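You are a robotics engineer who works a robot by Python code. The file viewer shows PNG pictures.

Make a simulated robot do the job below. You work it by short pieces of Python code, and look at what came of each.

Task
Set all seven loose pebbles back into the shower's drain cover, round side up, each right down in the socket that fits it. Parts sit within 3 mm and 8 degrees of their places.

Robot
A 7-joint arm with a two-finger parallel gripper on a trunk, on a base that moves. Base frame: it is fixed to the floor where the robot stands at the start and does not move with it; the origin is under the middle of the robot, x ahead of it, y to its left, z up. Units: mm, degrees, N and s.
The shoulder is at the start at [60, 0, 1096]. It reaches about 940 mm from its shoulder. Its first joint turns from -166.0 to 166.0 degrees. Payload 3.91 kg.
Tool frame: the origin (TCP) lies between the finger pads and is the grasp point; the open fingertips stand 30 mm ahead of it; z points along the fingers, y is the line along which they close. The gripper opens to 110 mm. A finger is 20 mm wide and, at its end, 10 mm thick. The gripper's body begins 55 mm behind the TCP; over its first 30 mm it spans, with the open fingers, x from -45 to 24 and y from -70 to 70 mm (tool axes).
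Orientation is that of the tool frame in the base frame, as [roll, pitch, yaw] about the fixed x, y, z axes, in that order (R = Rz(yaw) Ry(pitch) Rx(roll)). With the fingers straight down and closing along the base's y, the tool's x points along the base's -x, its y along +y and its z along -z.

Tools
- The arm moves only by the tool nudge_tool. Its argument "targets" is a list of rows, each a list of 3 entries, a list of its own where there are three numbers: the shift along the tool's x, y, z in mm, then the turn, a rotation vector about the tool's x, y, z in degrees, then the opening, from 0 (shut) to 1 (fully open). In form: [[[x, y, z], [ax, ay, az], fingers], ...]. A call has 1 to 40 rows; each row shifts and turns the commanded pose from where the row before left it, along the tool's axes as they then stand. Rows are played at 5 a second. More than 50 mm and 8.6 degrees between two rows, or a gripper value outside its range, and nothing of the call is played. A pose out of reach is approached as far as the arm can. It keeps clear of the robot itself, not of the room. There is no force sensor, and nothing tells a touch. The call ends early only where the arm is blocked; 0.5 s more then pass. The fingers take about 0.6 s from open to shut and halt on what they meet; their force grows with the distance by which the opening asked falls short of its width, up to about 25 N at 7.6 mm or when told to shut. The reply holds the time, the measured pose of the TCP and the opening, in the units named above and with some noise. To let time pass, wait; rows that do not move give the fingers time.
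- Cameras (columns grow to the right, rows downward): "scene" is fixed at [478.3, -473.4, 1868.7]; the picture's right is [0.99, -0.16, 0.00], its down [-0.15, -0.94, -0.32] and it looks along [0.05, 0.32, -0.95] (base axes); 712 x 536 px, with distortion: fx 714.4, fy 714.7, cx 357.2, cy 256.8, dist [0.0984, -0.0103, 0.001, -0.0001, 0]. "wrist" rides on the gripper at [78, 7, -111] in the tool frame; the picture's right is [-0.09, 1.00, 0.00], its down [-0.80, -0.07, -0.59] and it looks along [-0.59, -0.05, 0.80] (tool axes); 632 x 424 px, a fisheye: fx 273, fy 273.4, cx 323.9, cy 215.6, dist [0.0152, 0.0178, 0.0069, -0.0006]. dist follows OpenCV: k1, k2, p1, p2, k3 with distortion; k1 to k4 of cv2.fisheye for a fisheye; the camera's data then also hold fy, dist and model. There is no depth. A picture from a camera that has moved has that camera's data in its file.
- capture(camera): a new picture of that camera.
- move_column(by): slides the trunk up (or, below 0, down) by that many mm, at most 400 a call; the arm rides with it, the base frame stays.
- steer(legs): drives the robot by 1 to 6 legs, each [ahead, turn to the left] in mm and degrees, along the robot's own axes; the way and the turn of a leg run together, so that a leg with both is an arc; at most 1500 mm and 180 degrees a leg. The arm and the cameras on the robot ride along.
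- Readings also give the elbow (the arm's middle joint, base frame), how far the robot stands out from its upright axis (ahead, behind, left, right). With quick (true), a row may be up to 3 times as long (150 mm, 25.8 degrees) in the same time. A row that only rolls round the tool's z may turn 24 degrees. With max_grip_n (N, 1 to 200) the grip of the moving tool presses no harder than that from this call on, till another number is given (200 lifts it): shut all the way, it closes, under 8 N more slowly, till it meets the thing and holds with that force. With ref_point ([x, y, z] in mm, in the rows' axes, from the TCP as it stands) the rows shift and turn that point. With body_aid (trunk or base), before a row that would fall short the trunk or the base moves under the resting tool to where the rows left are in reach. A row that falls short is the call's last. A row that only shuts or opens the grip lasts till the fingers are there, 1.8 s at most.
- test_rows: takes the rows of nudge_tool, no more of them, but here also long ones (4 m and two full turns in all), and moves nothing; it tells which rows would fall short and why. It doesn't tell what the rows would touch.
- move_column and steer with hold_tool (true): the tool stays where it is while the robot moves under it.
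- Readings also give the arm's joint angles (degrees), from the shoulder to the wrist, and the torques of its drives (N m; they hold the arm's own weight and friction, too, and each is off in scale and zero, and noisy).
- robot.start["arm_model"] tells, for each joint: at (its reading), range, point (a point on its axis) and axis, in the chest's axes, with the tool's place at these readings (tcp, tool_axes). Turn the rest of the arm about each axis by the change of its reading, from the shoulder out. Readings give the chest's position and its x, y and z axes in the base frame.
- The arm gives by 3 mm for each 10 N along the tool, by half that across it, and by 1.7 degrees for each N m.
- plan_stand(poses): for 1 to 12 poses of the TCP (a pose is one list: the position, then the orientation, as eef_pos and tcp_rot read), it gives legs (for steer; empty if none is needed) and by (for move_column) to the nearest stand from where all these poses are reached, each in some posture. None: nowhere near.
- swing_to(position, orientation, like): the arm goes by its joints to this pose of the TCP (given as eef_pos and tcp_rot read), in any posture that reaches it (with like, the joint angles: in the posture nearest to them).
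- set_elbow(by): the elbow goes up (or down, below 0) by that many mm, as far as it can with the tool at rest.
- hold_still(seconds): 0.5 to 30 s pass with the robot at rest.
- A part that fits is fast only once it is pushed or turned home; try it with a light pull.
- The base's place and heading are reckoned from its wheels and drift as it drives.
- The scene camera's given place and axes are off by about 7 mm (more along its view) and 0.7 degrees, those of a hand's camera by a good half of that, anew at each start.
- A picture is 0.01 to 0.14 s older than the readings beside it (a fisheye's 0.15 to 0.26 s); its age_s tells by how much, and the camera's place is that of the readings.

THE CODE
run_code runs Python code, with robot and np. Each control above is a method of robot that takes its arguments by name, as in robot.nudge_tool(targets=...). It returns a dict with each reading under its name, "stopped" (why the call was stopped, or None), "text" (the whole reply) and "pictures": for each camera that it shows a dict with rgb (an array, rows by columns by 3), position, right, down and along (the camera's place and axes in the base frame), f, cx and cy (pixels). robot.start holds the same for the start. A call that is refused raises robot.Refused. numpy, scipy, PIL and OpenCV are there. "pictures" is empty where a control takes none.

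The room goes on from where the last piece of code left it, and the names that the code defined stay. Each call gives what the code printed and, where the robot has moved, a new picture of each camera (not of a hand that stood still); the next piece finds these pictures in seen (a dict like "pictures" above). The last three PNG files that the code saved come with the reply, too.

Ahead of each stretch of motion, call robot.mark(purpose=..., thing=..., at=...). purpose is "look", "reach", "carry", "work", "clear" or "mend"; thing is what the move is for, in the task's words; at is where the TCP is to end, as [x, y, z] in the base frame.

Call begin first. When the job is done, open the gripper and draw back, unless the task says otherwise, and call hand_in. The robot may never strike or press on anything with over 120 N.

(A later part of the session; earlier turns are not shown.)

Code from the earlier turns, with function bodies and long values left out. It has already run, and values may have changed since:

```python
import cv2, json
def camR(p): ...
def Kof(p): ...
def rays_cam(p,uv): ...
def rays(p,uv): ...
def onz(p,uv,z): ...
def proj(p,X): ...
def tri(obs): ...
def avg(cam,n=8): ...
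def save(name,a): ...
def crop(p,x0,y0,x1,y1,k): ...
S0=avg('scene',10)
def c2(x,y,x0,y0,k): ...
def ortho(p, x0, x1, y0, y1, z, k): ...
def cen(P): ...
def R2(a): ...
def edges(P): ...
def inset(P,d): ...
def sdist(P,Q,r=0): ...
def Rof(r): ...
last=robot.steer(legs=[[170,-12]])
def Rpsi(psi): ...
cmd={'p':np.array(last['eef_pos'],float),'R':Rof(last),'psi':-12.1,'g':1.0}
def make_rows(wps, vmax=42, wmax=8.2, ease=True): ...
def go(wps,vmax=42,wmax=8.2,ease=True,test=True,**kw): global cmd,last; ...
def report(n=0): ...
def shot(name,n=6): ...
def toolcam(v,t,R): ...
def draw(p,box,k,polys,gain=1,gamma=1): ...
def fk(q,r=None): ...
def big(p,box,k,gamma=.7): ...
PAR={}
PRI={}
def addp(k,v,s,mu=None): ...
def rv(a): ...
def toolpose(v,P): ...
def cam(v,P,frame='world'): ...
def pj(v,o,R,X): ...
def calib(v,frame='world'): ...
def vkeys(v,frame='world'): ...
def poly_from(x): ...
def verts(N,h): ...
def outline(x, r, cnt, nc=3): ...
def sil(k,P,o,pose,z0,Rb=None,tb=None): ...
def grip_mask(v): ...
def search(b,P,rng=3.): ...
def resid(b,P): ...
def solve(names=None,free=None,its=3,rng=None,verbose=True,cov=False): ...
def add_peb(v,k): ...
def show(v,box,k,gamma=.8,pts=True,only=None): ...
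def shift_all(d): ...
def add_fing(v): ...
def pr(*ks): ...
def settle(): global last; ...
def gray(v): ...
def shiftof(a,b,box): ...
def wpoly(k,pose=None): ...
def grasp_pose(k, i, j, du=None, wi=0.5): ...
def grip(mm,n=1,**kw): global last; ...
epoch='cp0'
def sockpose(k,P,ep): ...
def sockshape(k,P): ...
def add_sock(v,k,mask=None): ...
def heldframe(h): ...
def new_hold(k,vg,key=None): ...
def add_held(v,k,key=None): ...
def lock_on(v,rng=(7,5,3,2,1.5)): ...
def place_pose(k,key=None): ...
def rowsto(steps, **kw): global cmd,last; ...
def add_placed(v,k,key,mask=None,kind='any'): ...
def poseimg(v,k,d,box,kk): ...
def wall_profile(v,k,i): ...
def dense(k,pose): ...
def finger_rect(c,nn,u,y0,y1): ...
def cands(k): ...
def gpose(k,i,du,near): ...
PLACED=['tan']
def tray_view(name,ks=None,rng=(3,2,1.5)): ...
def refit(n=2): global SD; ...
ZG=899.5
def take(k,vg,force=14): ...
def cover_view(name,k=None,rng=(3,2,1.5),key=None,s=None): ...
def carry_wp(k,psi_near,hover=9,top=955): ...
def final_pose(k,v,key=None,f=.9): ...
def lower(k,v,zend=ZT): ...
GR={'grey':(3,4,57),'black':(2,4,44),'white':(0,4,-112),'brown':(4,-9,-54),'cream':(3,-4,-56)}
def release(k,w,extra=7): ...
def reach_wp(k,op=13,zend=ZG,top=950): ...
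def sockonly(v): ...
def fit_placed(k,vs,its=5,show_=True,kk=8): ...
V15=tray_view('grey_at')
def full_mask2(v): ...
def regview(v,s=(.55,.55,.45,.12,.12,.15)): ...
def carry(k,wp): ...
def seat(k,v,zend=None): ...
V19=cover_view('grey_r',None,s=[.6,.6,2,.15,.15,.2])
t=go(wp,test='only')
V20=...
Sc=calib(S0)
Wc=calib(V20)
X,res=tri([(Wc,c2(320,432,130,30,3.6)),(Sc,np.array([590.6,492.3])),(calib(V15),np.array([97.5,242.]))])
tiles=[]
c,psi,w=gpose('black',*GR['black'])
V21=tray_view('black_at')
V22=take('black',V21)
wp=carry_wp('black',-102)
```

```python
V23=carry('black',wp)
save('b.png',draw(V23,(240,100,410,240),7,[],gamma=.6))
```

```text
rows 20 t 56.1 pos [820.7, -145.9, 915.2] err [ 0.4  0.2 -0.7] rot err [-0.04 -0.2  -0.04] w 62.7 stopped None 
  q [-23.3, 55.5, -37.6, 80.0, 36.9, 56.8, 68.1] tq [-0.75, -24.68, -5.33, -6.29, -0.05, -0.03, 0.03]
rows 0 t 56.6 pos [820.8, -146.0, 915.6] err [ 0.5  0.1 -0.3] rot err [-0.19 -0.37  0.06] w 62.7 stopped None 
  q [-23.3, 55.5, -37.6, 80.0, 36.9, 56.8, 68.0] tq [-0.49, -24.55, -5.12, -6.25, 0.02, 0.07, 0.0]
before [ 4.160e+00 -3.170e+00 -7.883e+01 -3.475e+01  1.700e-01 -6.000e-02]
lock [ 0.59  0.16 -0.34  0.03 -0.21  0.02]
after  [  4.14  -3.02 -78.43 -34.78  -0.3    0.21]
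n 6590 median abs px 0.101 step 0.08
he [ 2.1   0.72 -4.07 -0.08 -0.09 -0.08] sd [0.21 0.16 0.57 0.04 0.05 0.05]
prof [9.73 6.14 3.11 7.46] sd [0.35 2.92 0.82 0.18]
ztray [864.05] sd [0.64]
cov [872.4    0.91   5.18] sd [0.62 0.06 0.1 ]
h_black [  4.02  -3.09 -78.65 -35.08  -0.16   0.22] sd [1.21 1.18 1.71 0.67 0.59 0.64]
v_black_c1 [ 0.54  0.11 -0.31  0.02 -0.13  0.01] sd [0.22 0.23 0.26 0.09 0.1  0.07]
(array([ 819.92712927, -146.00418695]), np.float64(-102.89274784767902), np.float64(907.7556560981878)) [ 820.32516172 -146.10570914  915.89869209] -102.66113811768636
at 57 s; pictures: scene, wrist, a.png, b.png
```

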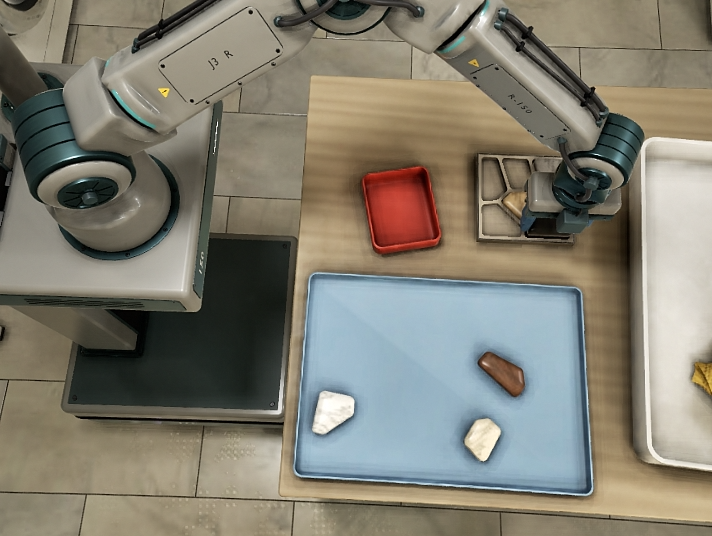

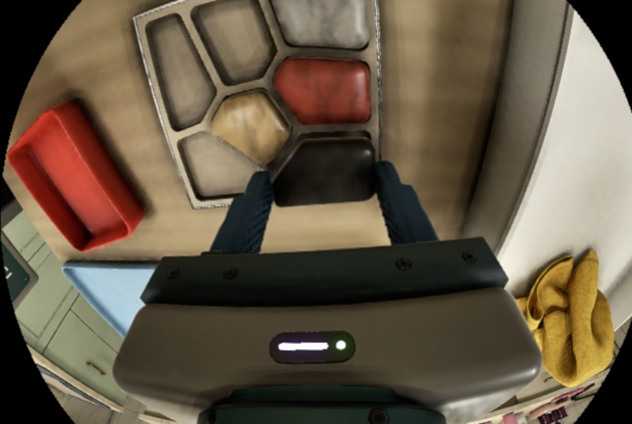

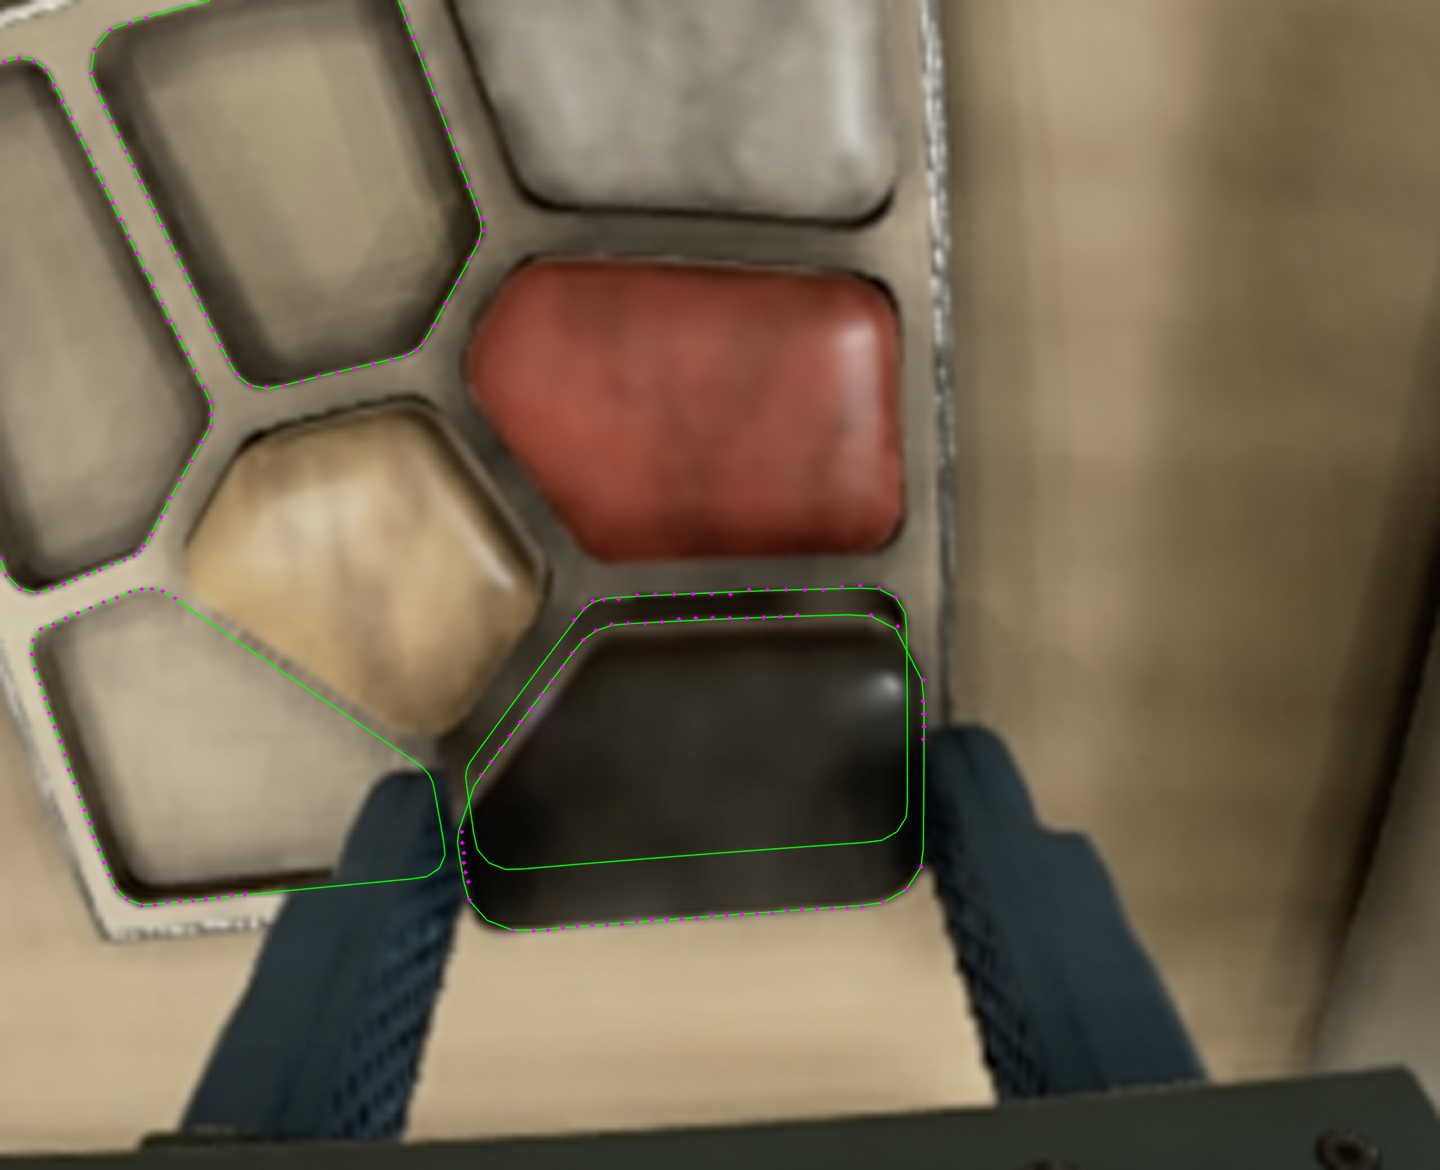

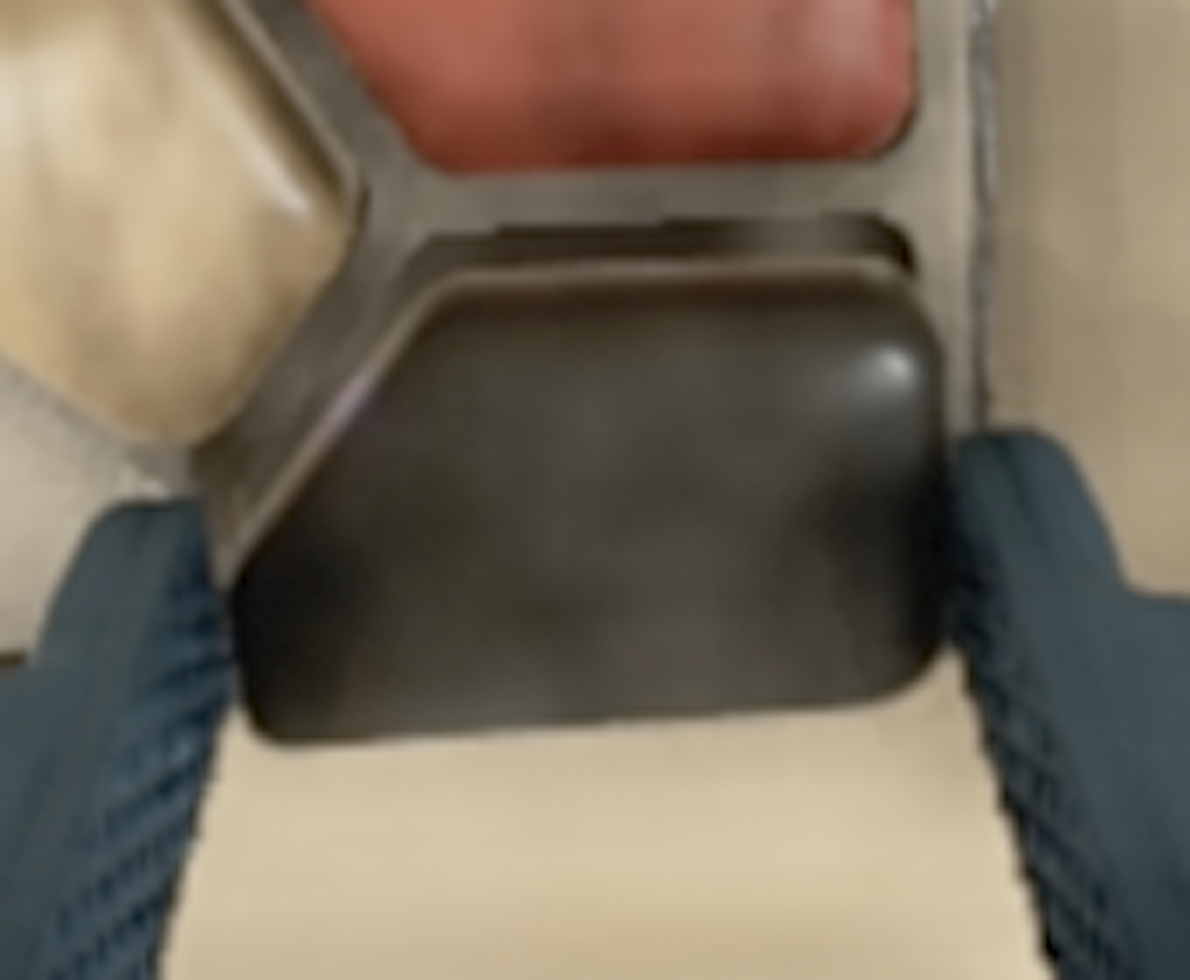

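```python
V24=seat('black',V23)
```

```text
rows 5 t 57.9 pos [820.3, -146.1, 905.3] err [ 0.4 -0.1  1.6] rot err [ 0.03 -0.31 -0.31] w 62.7 stopped None 
  q [-23.1, 56.4, -37.1, 80.2, 37.4, 55.7, 68.2] tq [-0.32, -24.09, -5.09, -6.25, 0.07, -0.04, 0.0]
rows 0 t 58.4 pos [820.2, -146.1, 905.3] err [ 0.3 -0.1  1.6] rot err [ 0.05 -0.22 -0.31] w 62.7 stopped None 
  q [-23.1, 56.4, -37.1, 80.2, 37.4, 55.7, 68.2] tq [-0.52, -24.27, -5.31, -6.05, 0.04, 0.04, 0.03]
lock [ 0.59  0.25  0.35  0.04 -0.04 -0.2 ]
at 58 s; pictures: scene, wrist, a.png
```

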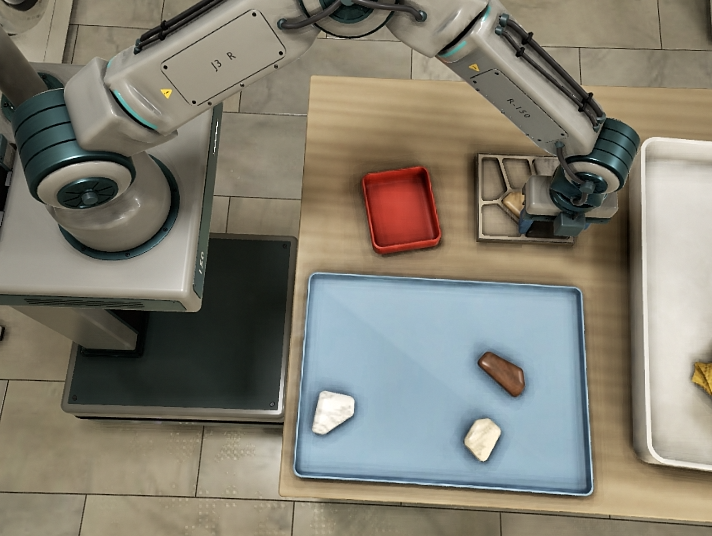

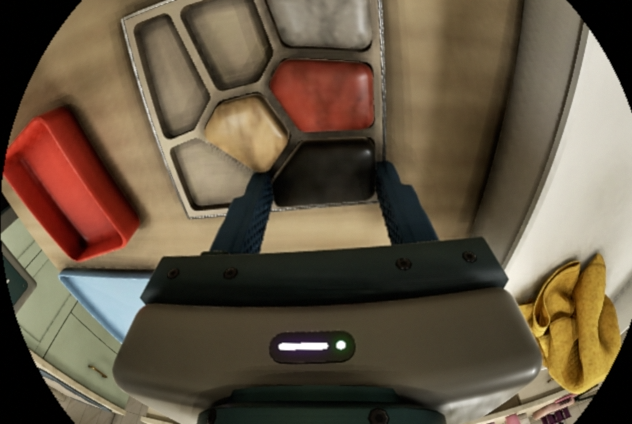

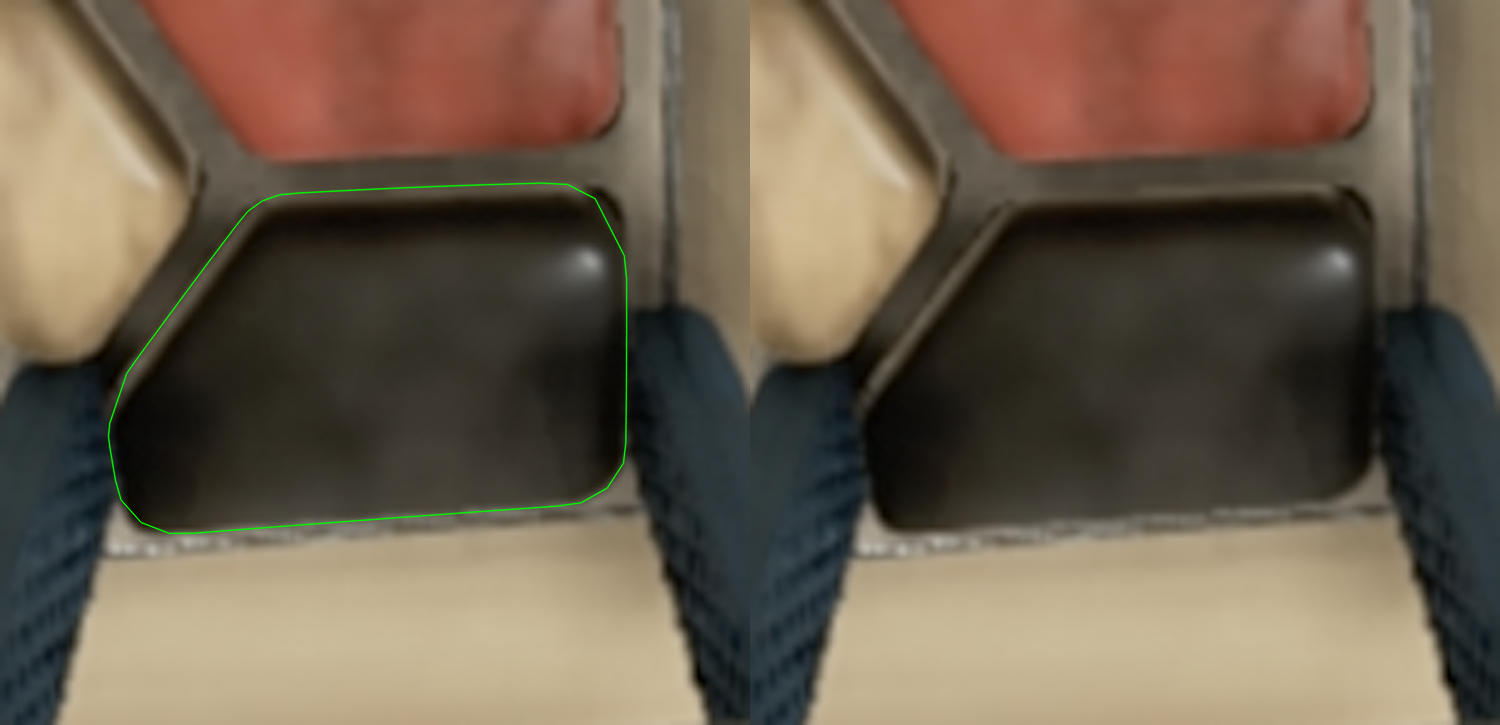

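```python
release('black',62.7)
V25=cover_view('black_r',None,s=[.6,.6,2,.15,.15,.2])
save('b.png',draw(V25,(190,20,420,230),6,[],gamma=.7))
wp,c,psi,w=reach_wp('white',op=12)
robot.mark(purpose='reach',thing='white pebble',at=[float(c[0]),float(c[1]),ZG])
t=go(wp,test='only')
if 'every row' in t['text']:
    go(wp,test=False); settle()
    V26=tray_view('white_at'); refit()
    pr('po_white','v_white_at'); print(gpose('white',*GR['white']),cmd['p'],cmd['psi'])
    save('a.png',show(V26,(200,70,480,260),4.5,gamma=.8))
```

```text
rows 6 t 60.2 pos [819.8, -145.7, 927.3] err [-0.1  0.3  1.6] rot err [-0.07 -0.29 -0.31] w 69.9 stopped None 
  q [-23.5, 54.4, -37.9, 80.1, 36.3, 57.5, 68.8] tq [-0.72, -23.04, -5.04, -6.32, -0.04, 0.1, 0.07]
lock [ 0.18  0.84 -5.09 -0.02 -0.14 -0.21]
12 every row is in reach
rows 12 t 63.1 pos [471.7, -347.5, 897.3] err [-1.4  2.2 -2.2] rot err [-0.09  0.04 -0.06] w 62.1 stopped None 
  q [8.2, 36.1, -37.9, 125.1, 42.6, 32.3, 21.3] tq [-0.91, -16.69, -3.35, -3.95, 0.06, -0.04, 0.07]
rows 0 t 63.6 pos [471.9, -347.3, 897.7] err [-1.2  2.4 -1.8] rot err [-0.13 -0.06 -0.06] w 62.1 stopped None 
  q [8.2, 36.0, -38.0, 125.1, 42.6, 32.3, 21.4] tq [-0.55, -16.56, -3.49, -4.18, 0.01, 0.07, 0.06]
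lock [-0.72  0.13 -1.33  0.08 -0.11  0.01]
n 7127 median abs px 0.1 step 0.453
po_white [ 468.05 -351.83 -100.51] sd [1.35 1.24 1.71]
v_white_at [-0.43  0.25 -0.83  0.05  0.01 -0.05] sd [0.29 0.31 0.26 0.11 0.08 0.07]
(array([ 473.15064936, -349.84250692]), np.float64(-111.7454930604946), np.float64(50.47083040927805)) [ 473.06954702 -349.73644602  899.5       ] -111.63807359031142
at 64 s; pictures: scene, wrist, b.png, a.png
```

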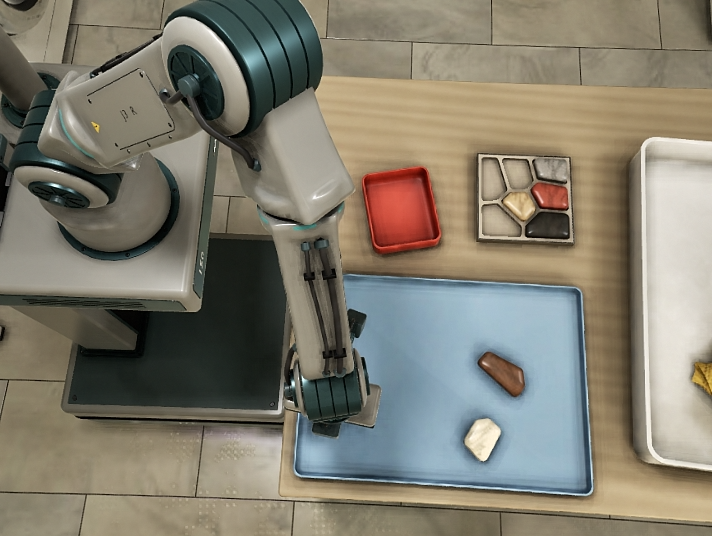

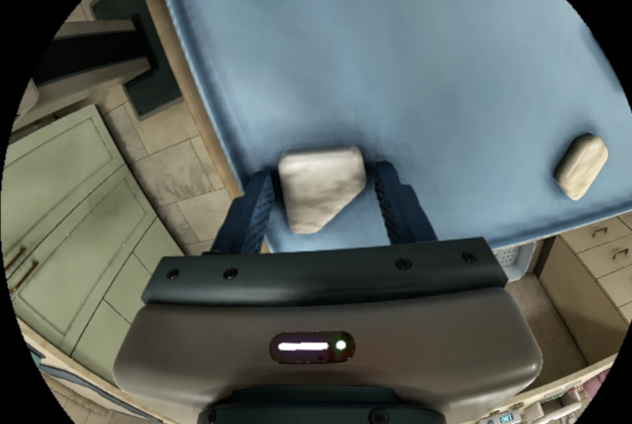

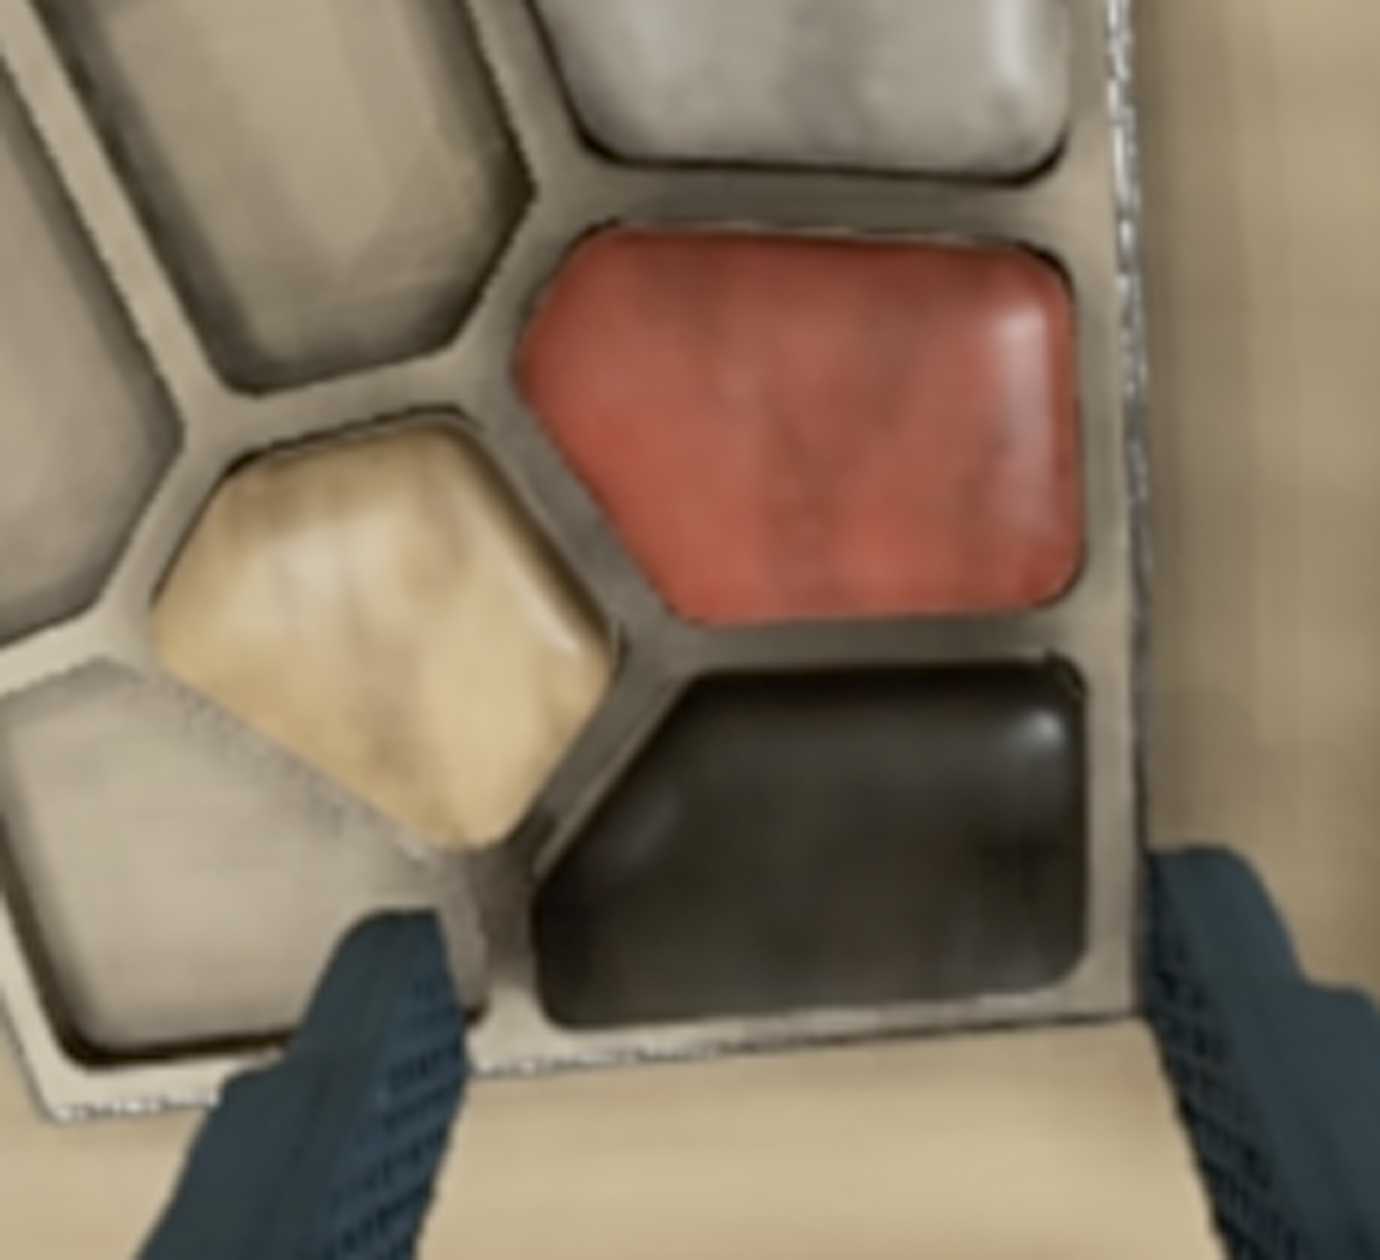

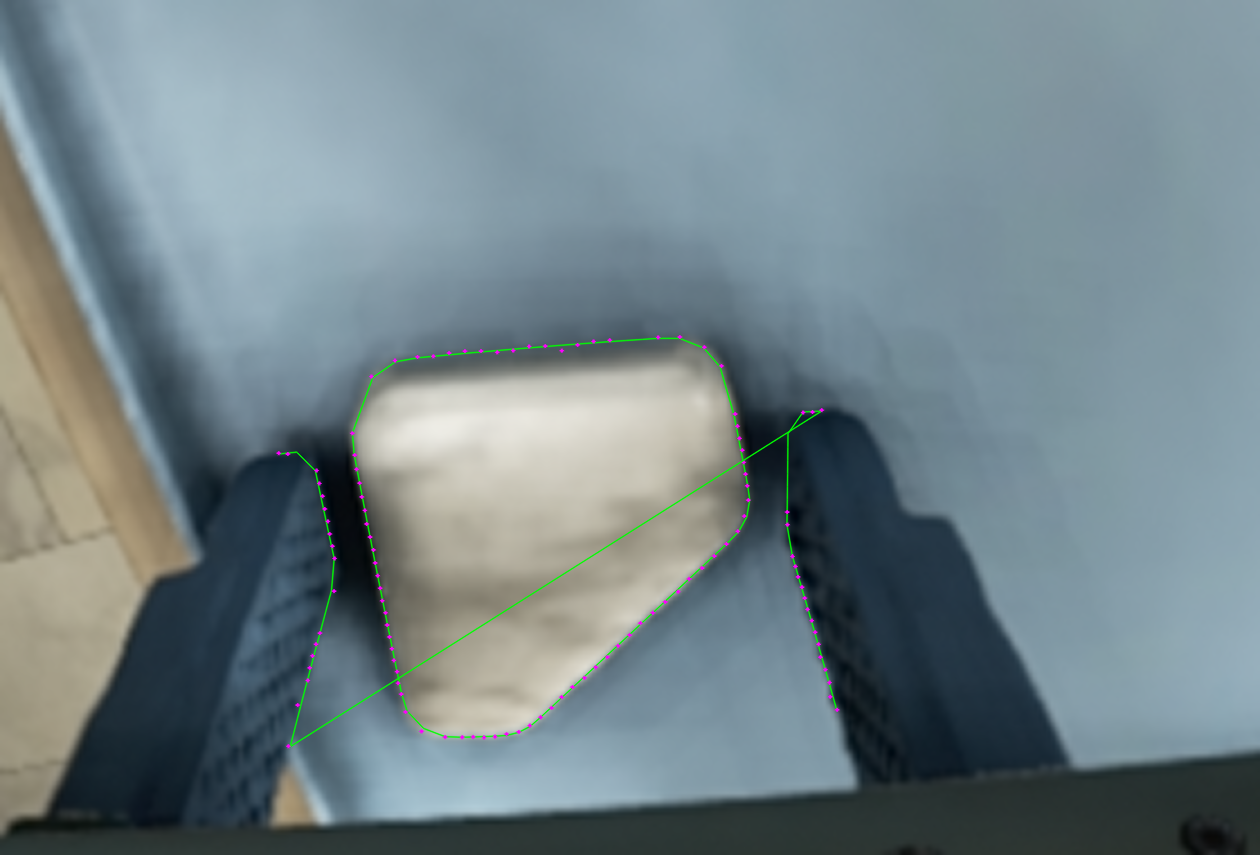

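```python
LOOSE=[1,1,10,.2,.2,.3]
for k in ['v_black_r','v_grey_r','v_red_r']: PRI[k][1][:]=LOOSE
V27=take('white',V26)
wp=carry_wp('white',-12); print(wp[-1]); t=go(wp,test='only')
if 'every row' in t['text'] and 47<last['width']<52:
    V28=carry('white',wp)
```

```text
rows 1 t 64.4 pos [471.9, -347.4, 897.7] err [-1.2  2.3 -1.8] rot err [-0.09  0.04 -0.16] w 50.4 stopped None 
  q [8.2, 36.0, -38.0, 125.1, 42.5, 32.4, 21.4] tq [-0.79, -15.76, -3.54, -4.43, -0.01, 0.14, 0.09]
held [-3.8700e+00  4.0800e+00 -1.6901e+02 -3.4280e+01 -1.2000e-01  2.9000e-01] from [  -3.9     3.38 -168.82  -34.34    0.      0.  ]
([np.float64(750.5225529838995), np.float64(-118.95553950561833), np.float64(915.8306415602362)], np.float64(-12.194500465660383), 0)
15 every row is in reach
rows 15 t 67.9 pos [750.8, -118.7, 916.3] err [0.3 0.3 0.5] rot err [-0.1   0.02 -0.51] w 49.9 stopped None 
  q [-15.5, 41.8, -17.9, 98.4, 17.6, 42.5, -10.8] tq [-0.27, -21.65, -1.9, -5.83, 0.08, -0.02, -0.02]
rows 0 t 68.4 pos [750.7, -118.8, 916.4] err [0.2 0.2 0.6] rot err [-0.1   0.02 -0.51] w 49.9 stopped None 
  q [-15.5, 41.8, -17.9, 98.4, 17.6, 42.5, -10.7] tq [-0.64, -21.94, -2.36, -6.1, 0.01, 0.06, 0.04]
before [-3.8700e+00  4.0800e+00 -1.6901e+02 -3.4280e+01 -1.2000e-01  2.9000e-01]
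lock [-0.2  -0.31 -0.15 -0.04 -0.   -0.39]
after  [-3.6600e+00  3.9000e+00 -1.6841e+02 -3.4230e+01 -2.0000e-02  4.7000e-01]
n 7330 median abs px 0.101 step 0.941
he [ 2.1   0.67 -4.1  -0.09 -0.09 -0.08] sd [0.2  0.15 0.57 0.04 0.05 0.05]
prof [7.27 1.03 3.98 7.49] sd [0.88 0.44 0.75 0.19]
ztray [864.47] sd [0.63]
cov [8.7246e+02 7.9000e-01 5.1900e+00] sd [0.61 0.06 0.1 ]
h_white [-3.6700e+00  3.8400e+00 -1.6837e+02 -3.3980e+01 -3.0000e-02  2.4000e-01] sd [1.18 1.17 1.68 0.67 0.59 0.48]
v_white_c1 [-0.17 -0.37 -0.13  0.    0.01 -0.26] sd [0.27 0.25 0.32 0.11 0.11 0.08]
(array([ 750.95329575, -118.7443356 ]), np.float64(-12.597937591079777), np.float64(906.5586211084376)) [ 750.52255298 -118.95553951  915.83064156] -12.194500465660383
at 68 s; pictures: scene, wrist, a.png
```

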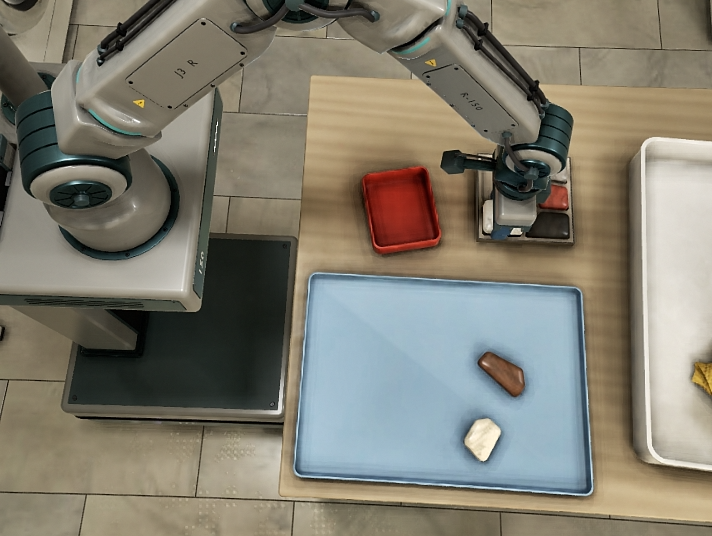

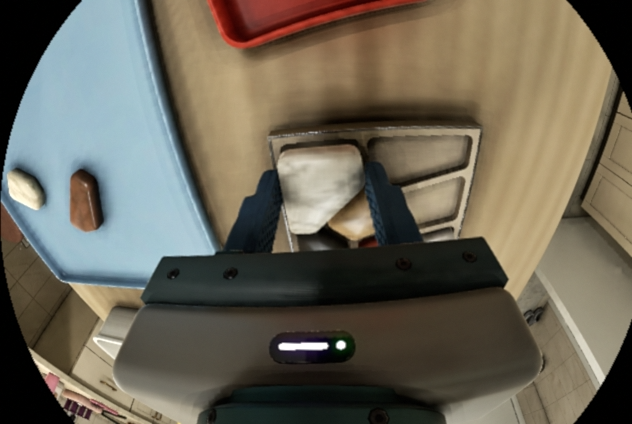

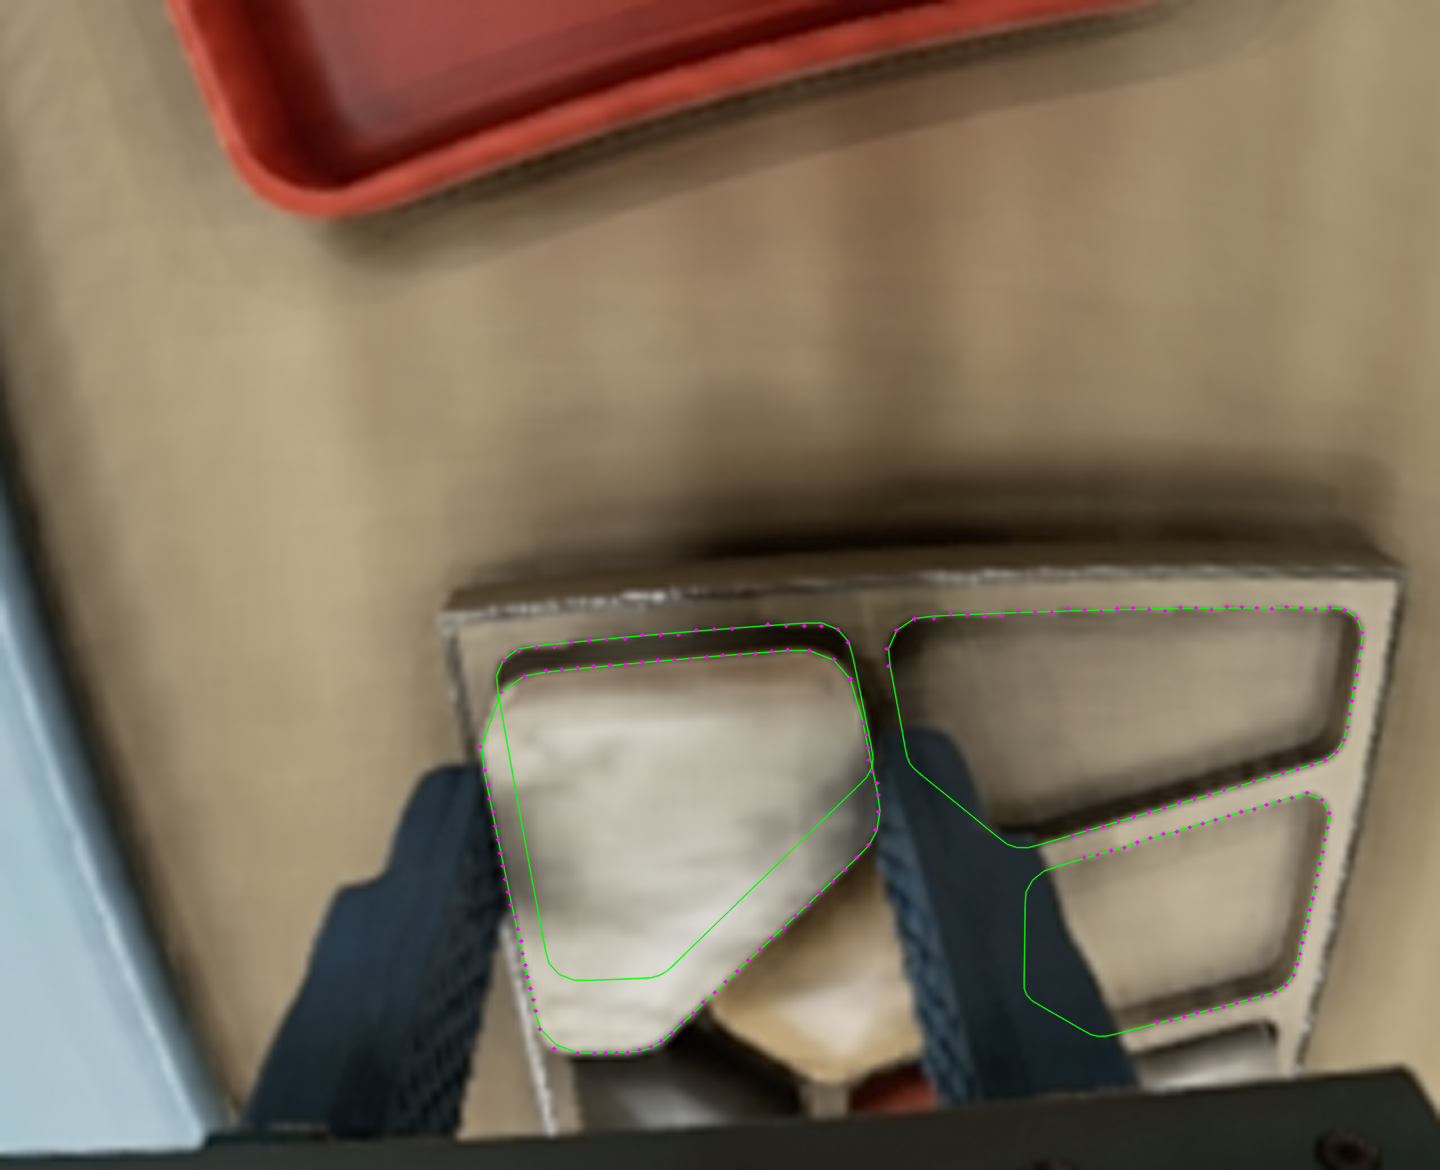

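```python
def clearance(xy,psi,w,thick=10):
    u=R2(psi)[:,0]; nn=R2(psi)[:,1]; out={}
    for o in PLACED:
        s=sockpose(o,PAR,epoch)+(PAR['pl_'+o][:3] if 'pl_'+o in PAR else 0)
        out[o]=round(float(min(sdist(wpoly(o,s),finger_rect(np.array(xy),nn,u,sg*w/2,sg*(w/2+thick)),7.4).min() for sg in(-1,1))),1)
    return out
xy,psi,z=final_pose('white',V28)
print(clearance(xy,psi,50),clearance(xy,psi,55),clearance(xy,psi,57))
if min(clearance(xy,psi,50).values())>.7: V29=seat('white',V28)
```

```text
{'tan': -0.2, 'red': 44.2, 'grey': 62.4, 'black': 32.9} {'tan': -0.3, 'red': 43.6, 'grey': 61.0, 'black': 33.4} {'tan': -0.3, 'red': 43.4, 'grey': 60.5, 'black': 33.7}
at 68 s; pictures: none, as the robot has not moved
```

```python
_fp=final_pose; BIAS={'white':-.35*R2(psi)[:,0]}
def final_pose(k,v,key=None,f=.9):
    xy,psi,z=_fp(k,v,key,f); return xy+BIAS.get(k,0),psi,z
print(clearance(*final_pose('white',V28)[:2],50))
V29=seat('white',V28,zend=904.)
```

```text
{'tan': 0.1, 'red': 44.5, 'grey': 62.7, 'black': 33.3}
rows 4 t 69.4 pos [750.8, -117.8, 904.9] err [0.2 0.9 0.9] rot err [-0.1   0.02 -0.2 ] w 49.9 stopped None 
  q [-15.3, 43.1, -17.4, 98.4, 17.9, 41.3, -10.8] tq [-1.07, -20.89, -2.37, -5.95, 0.01, -0.16, 0.08]
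rows 0 t 69.9 pos [750.8, -117.8, 904.9] err [0.2 0.9 0.9] rot err [-0.1   0.02 -0.2 ] w 49.9 stopped None 
  q [-15.3, 43.1, -17.5, 98.4, 17.9, 41.2, -10.8] tq [-0.43, -21.56, -1.95, -5.83, 0.06, 0.03, -0.01]
lock [ 0.18  0.4  -0.5  -0.05  0.01  0.01]
at 70 s; pictures: scene, wrist, a.png
```

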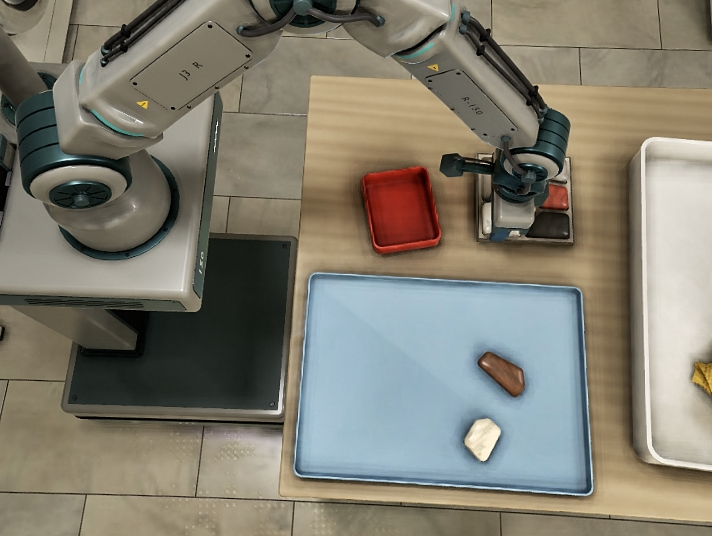

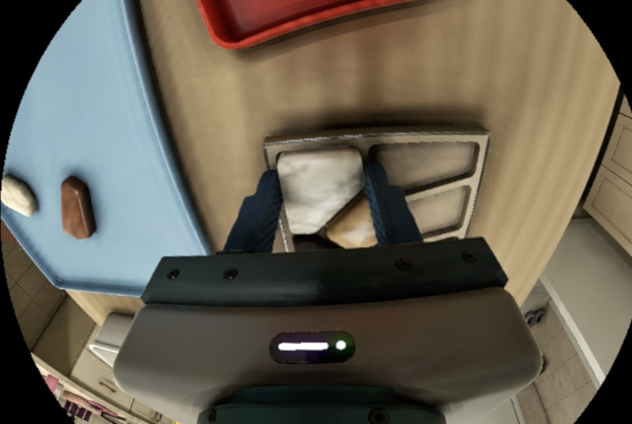

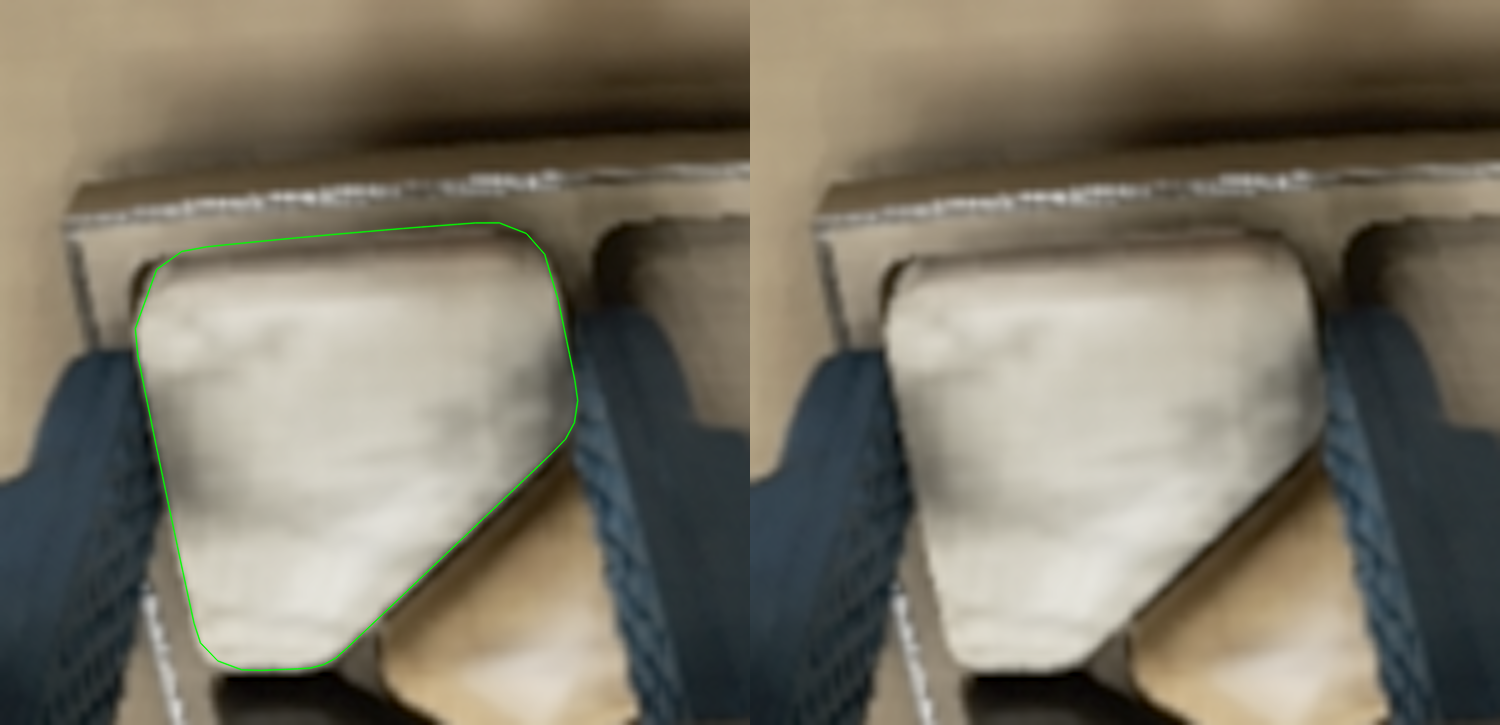

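```python
PRI['prof'][0][:]=[9,4,3.5,7.4]; PRI['prof'][1][:]=[3,.7,1.5,1]
release('white',50,extra=6)
V30=cover_view('white_r',None,s=LOOSE)
save('b.png',draw(V30,(250,100,490,255),6,[],gamma=.8))
GR['brown']=(4,-7,-54)
wp,c,psi,w=reach_wp('brown',op=13)
robot.mark(purpose='reach',thing='brown pebble',at=[float(c[0]),float(c[1]),ZG])
t=go(wp,test='only',vmax=36)
if 'every row' in t['text']:
    go(wp,test=False,vmax=36); settle()
    V31=tray_view('brown_at'); refit()
    pr('prof','po_brown','v_brown_at'); print(gpose('brown',*GR['brown']),cmd['p'],cmd['psi'])
    save('a.png',show(V31,(150,50,480,260),4.5,gamma=.8))
```

```text
rows 6 t 71.5 pos [749.8, -118.0, 926.7] err [-0.8  0.7  0.7] rot err [-0.12 -0.08 -0.2 ] w 56.5 stopped None 
  q [-15.8, 40.8, -18.1, 98.2, 17.0, 43.7, -10.1] tq [-0.72, -20.3, -2.28, -6.16, -0.05, 0.11, 0.05]
lock [ 0.32  0.75 -6.39 -0.05  0.03 -0.01]
9 every row is in reach
rows 9 t 73.8 pos [713.5, -343.3, 899.7] err [-1.8  1.2  0.2] rot err [ 0.06 -0.08 -0.08] w 49.2 stopped None 
  q [3.4, 50.7, -26.2, 87.0, 27.2, 48.7, 2.0] tq [-0.46, -23.47, -3.48, -5.76, 0.01, -0.03, -0.02]
rows 0 t 74.3 pos [713.3, -343.4, 899.5] err [-2.   1.1  0. ] rot err [ 0.12 -0.16 -0.08] w 49.2 stopped None 
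  q [3.4, 50.7, -26.2, 87.0, 27.2, 48.6, 1.9] tq [-0.47, -22.73, -3.46, -6.1, 0.02, 0.02, 0.02]
lock [-0.28  1.49  0.11  0.18 -0.17 -0.06]
n 7689 median abs px 0.101 step 0.379
prof [8.33 2.61 3.89 7.48] sd [0.57 0.55 0.53 0.17]
po_brown [ 708.26 -340.93   47.74] sd [1.2  1.38 1.71]
v_brown_at [-0.2   1.11 -0.24  0.09 -0.05 -0.06] sd [0.23 0.27 0.26 0.11 0.11 0.1 ]
(array([ 715.27721358, -344.72335785]), np.float64(-53.68512625392816), np.float64(36.13029347557551)) [ 715.32233858 -344.51523246  899.5       ] -53.51748096410677
at 74 s; pictures: scene, wrist, b.png, a.png
```

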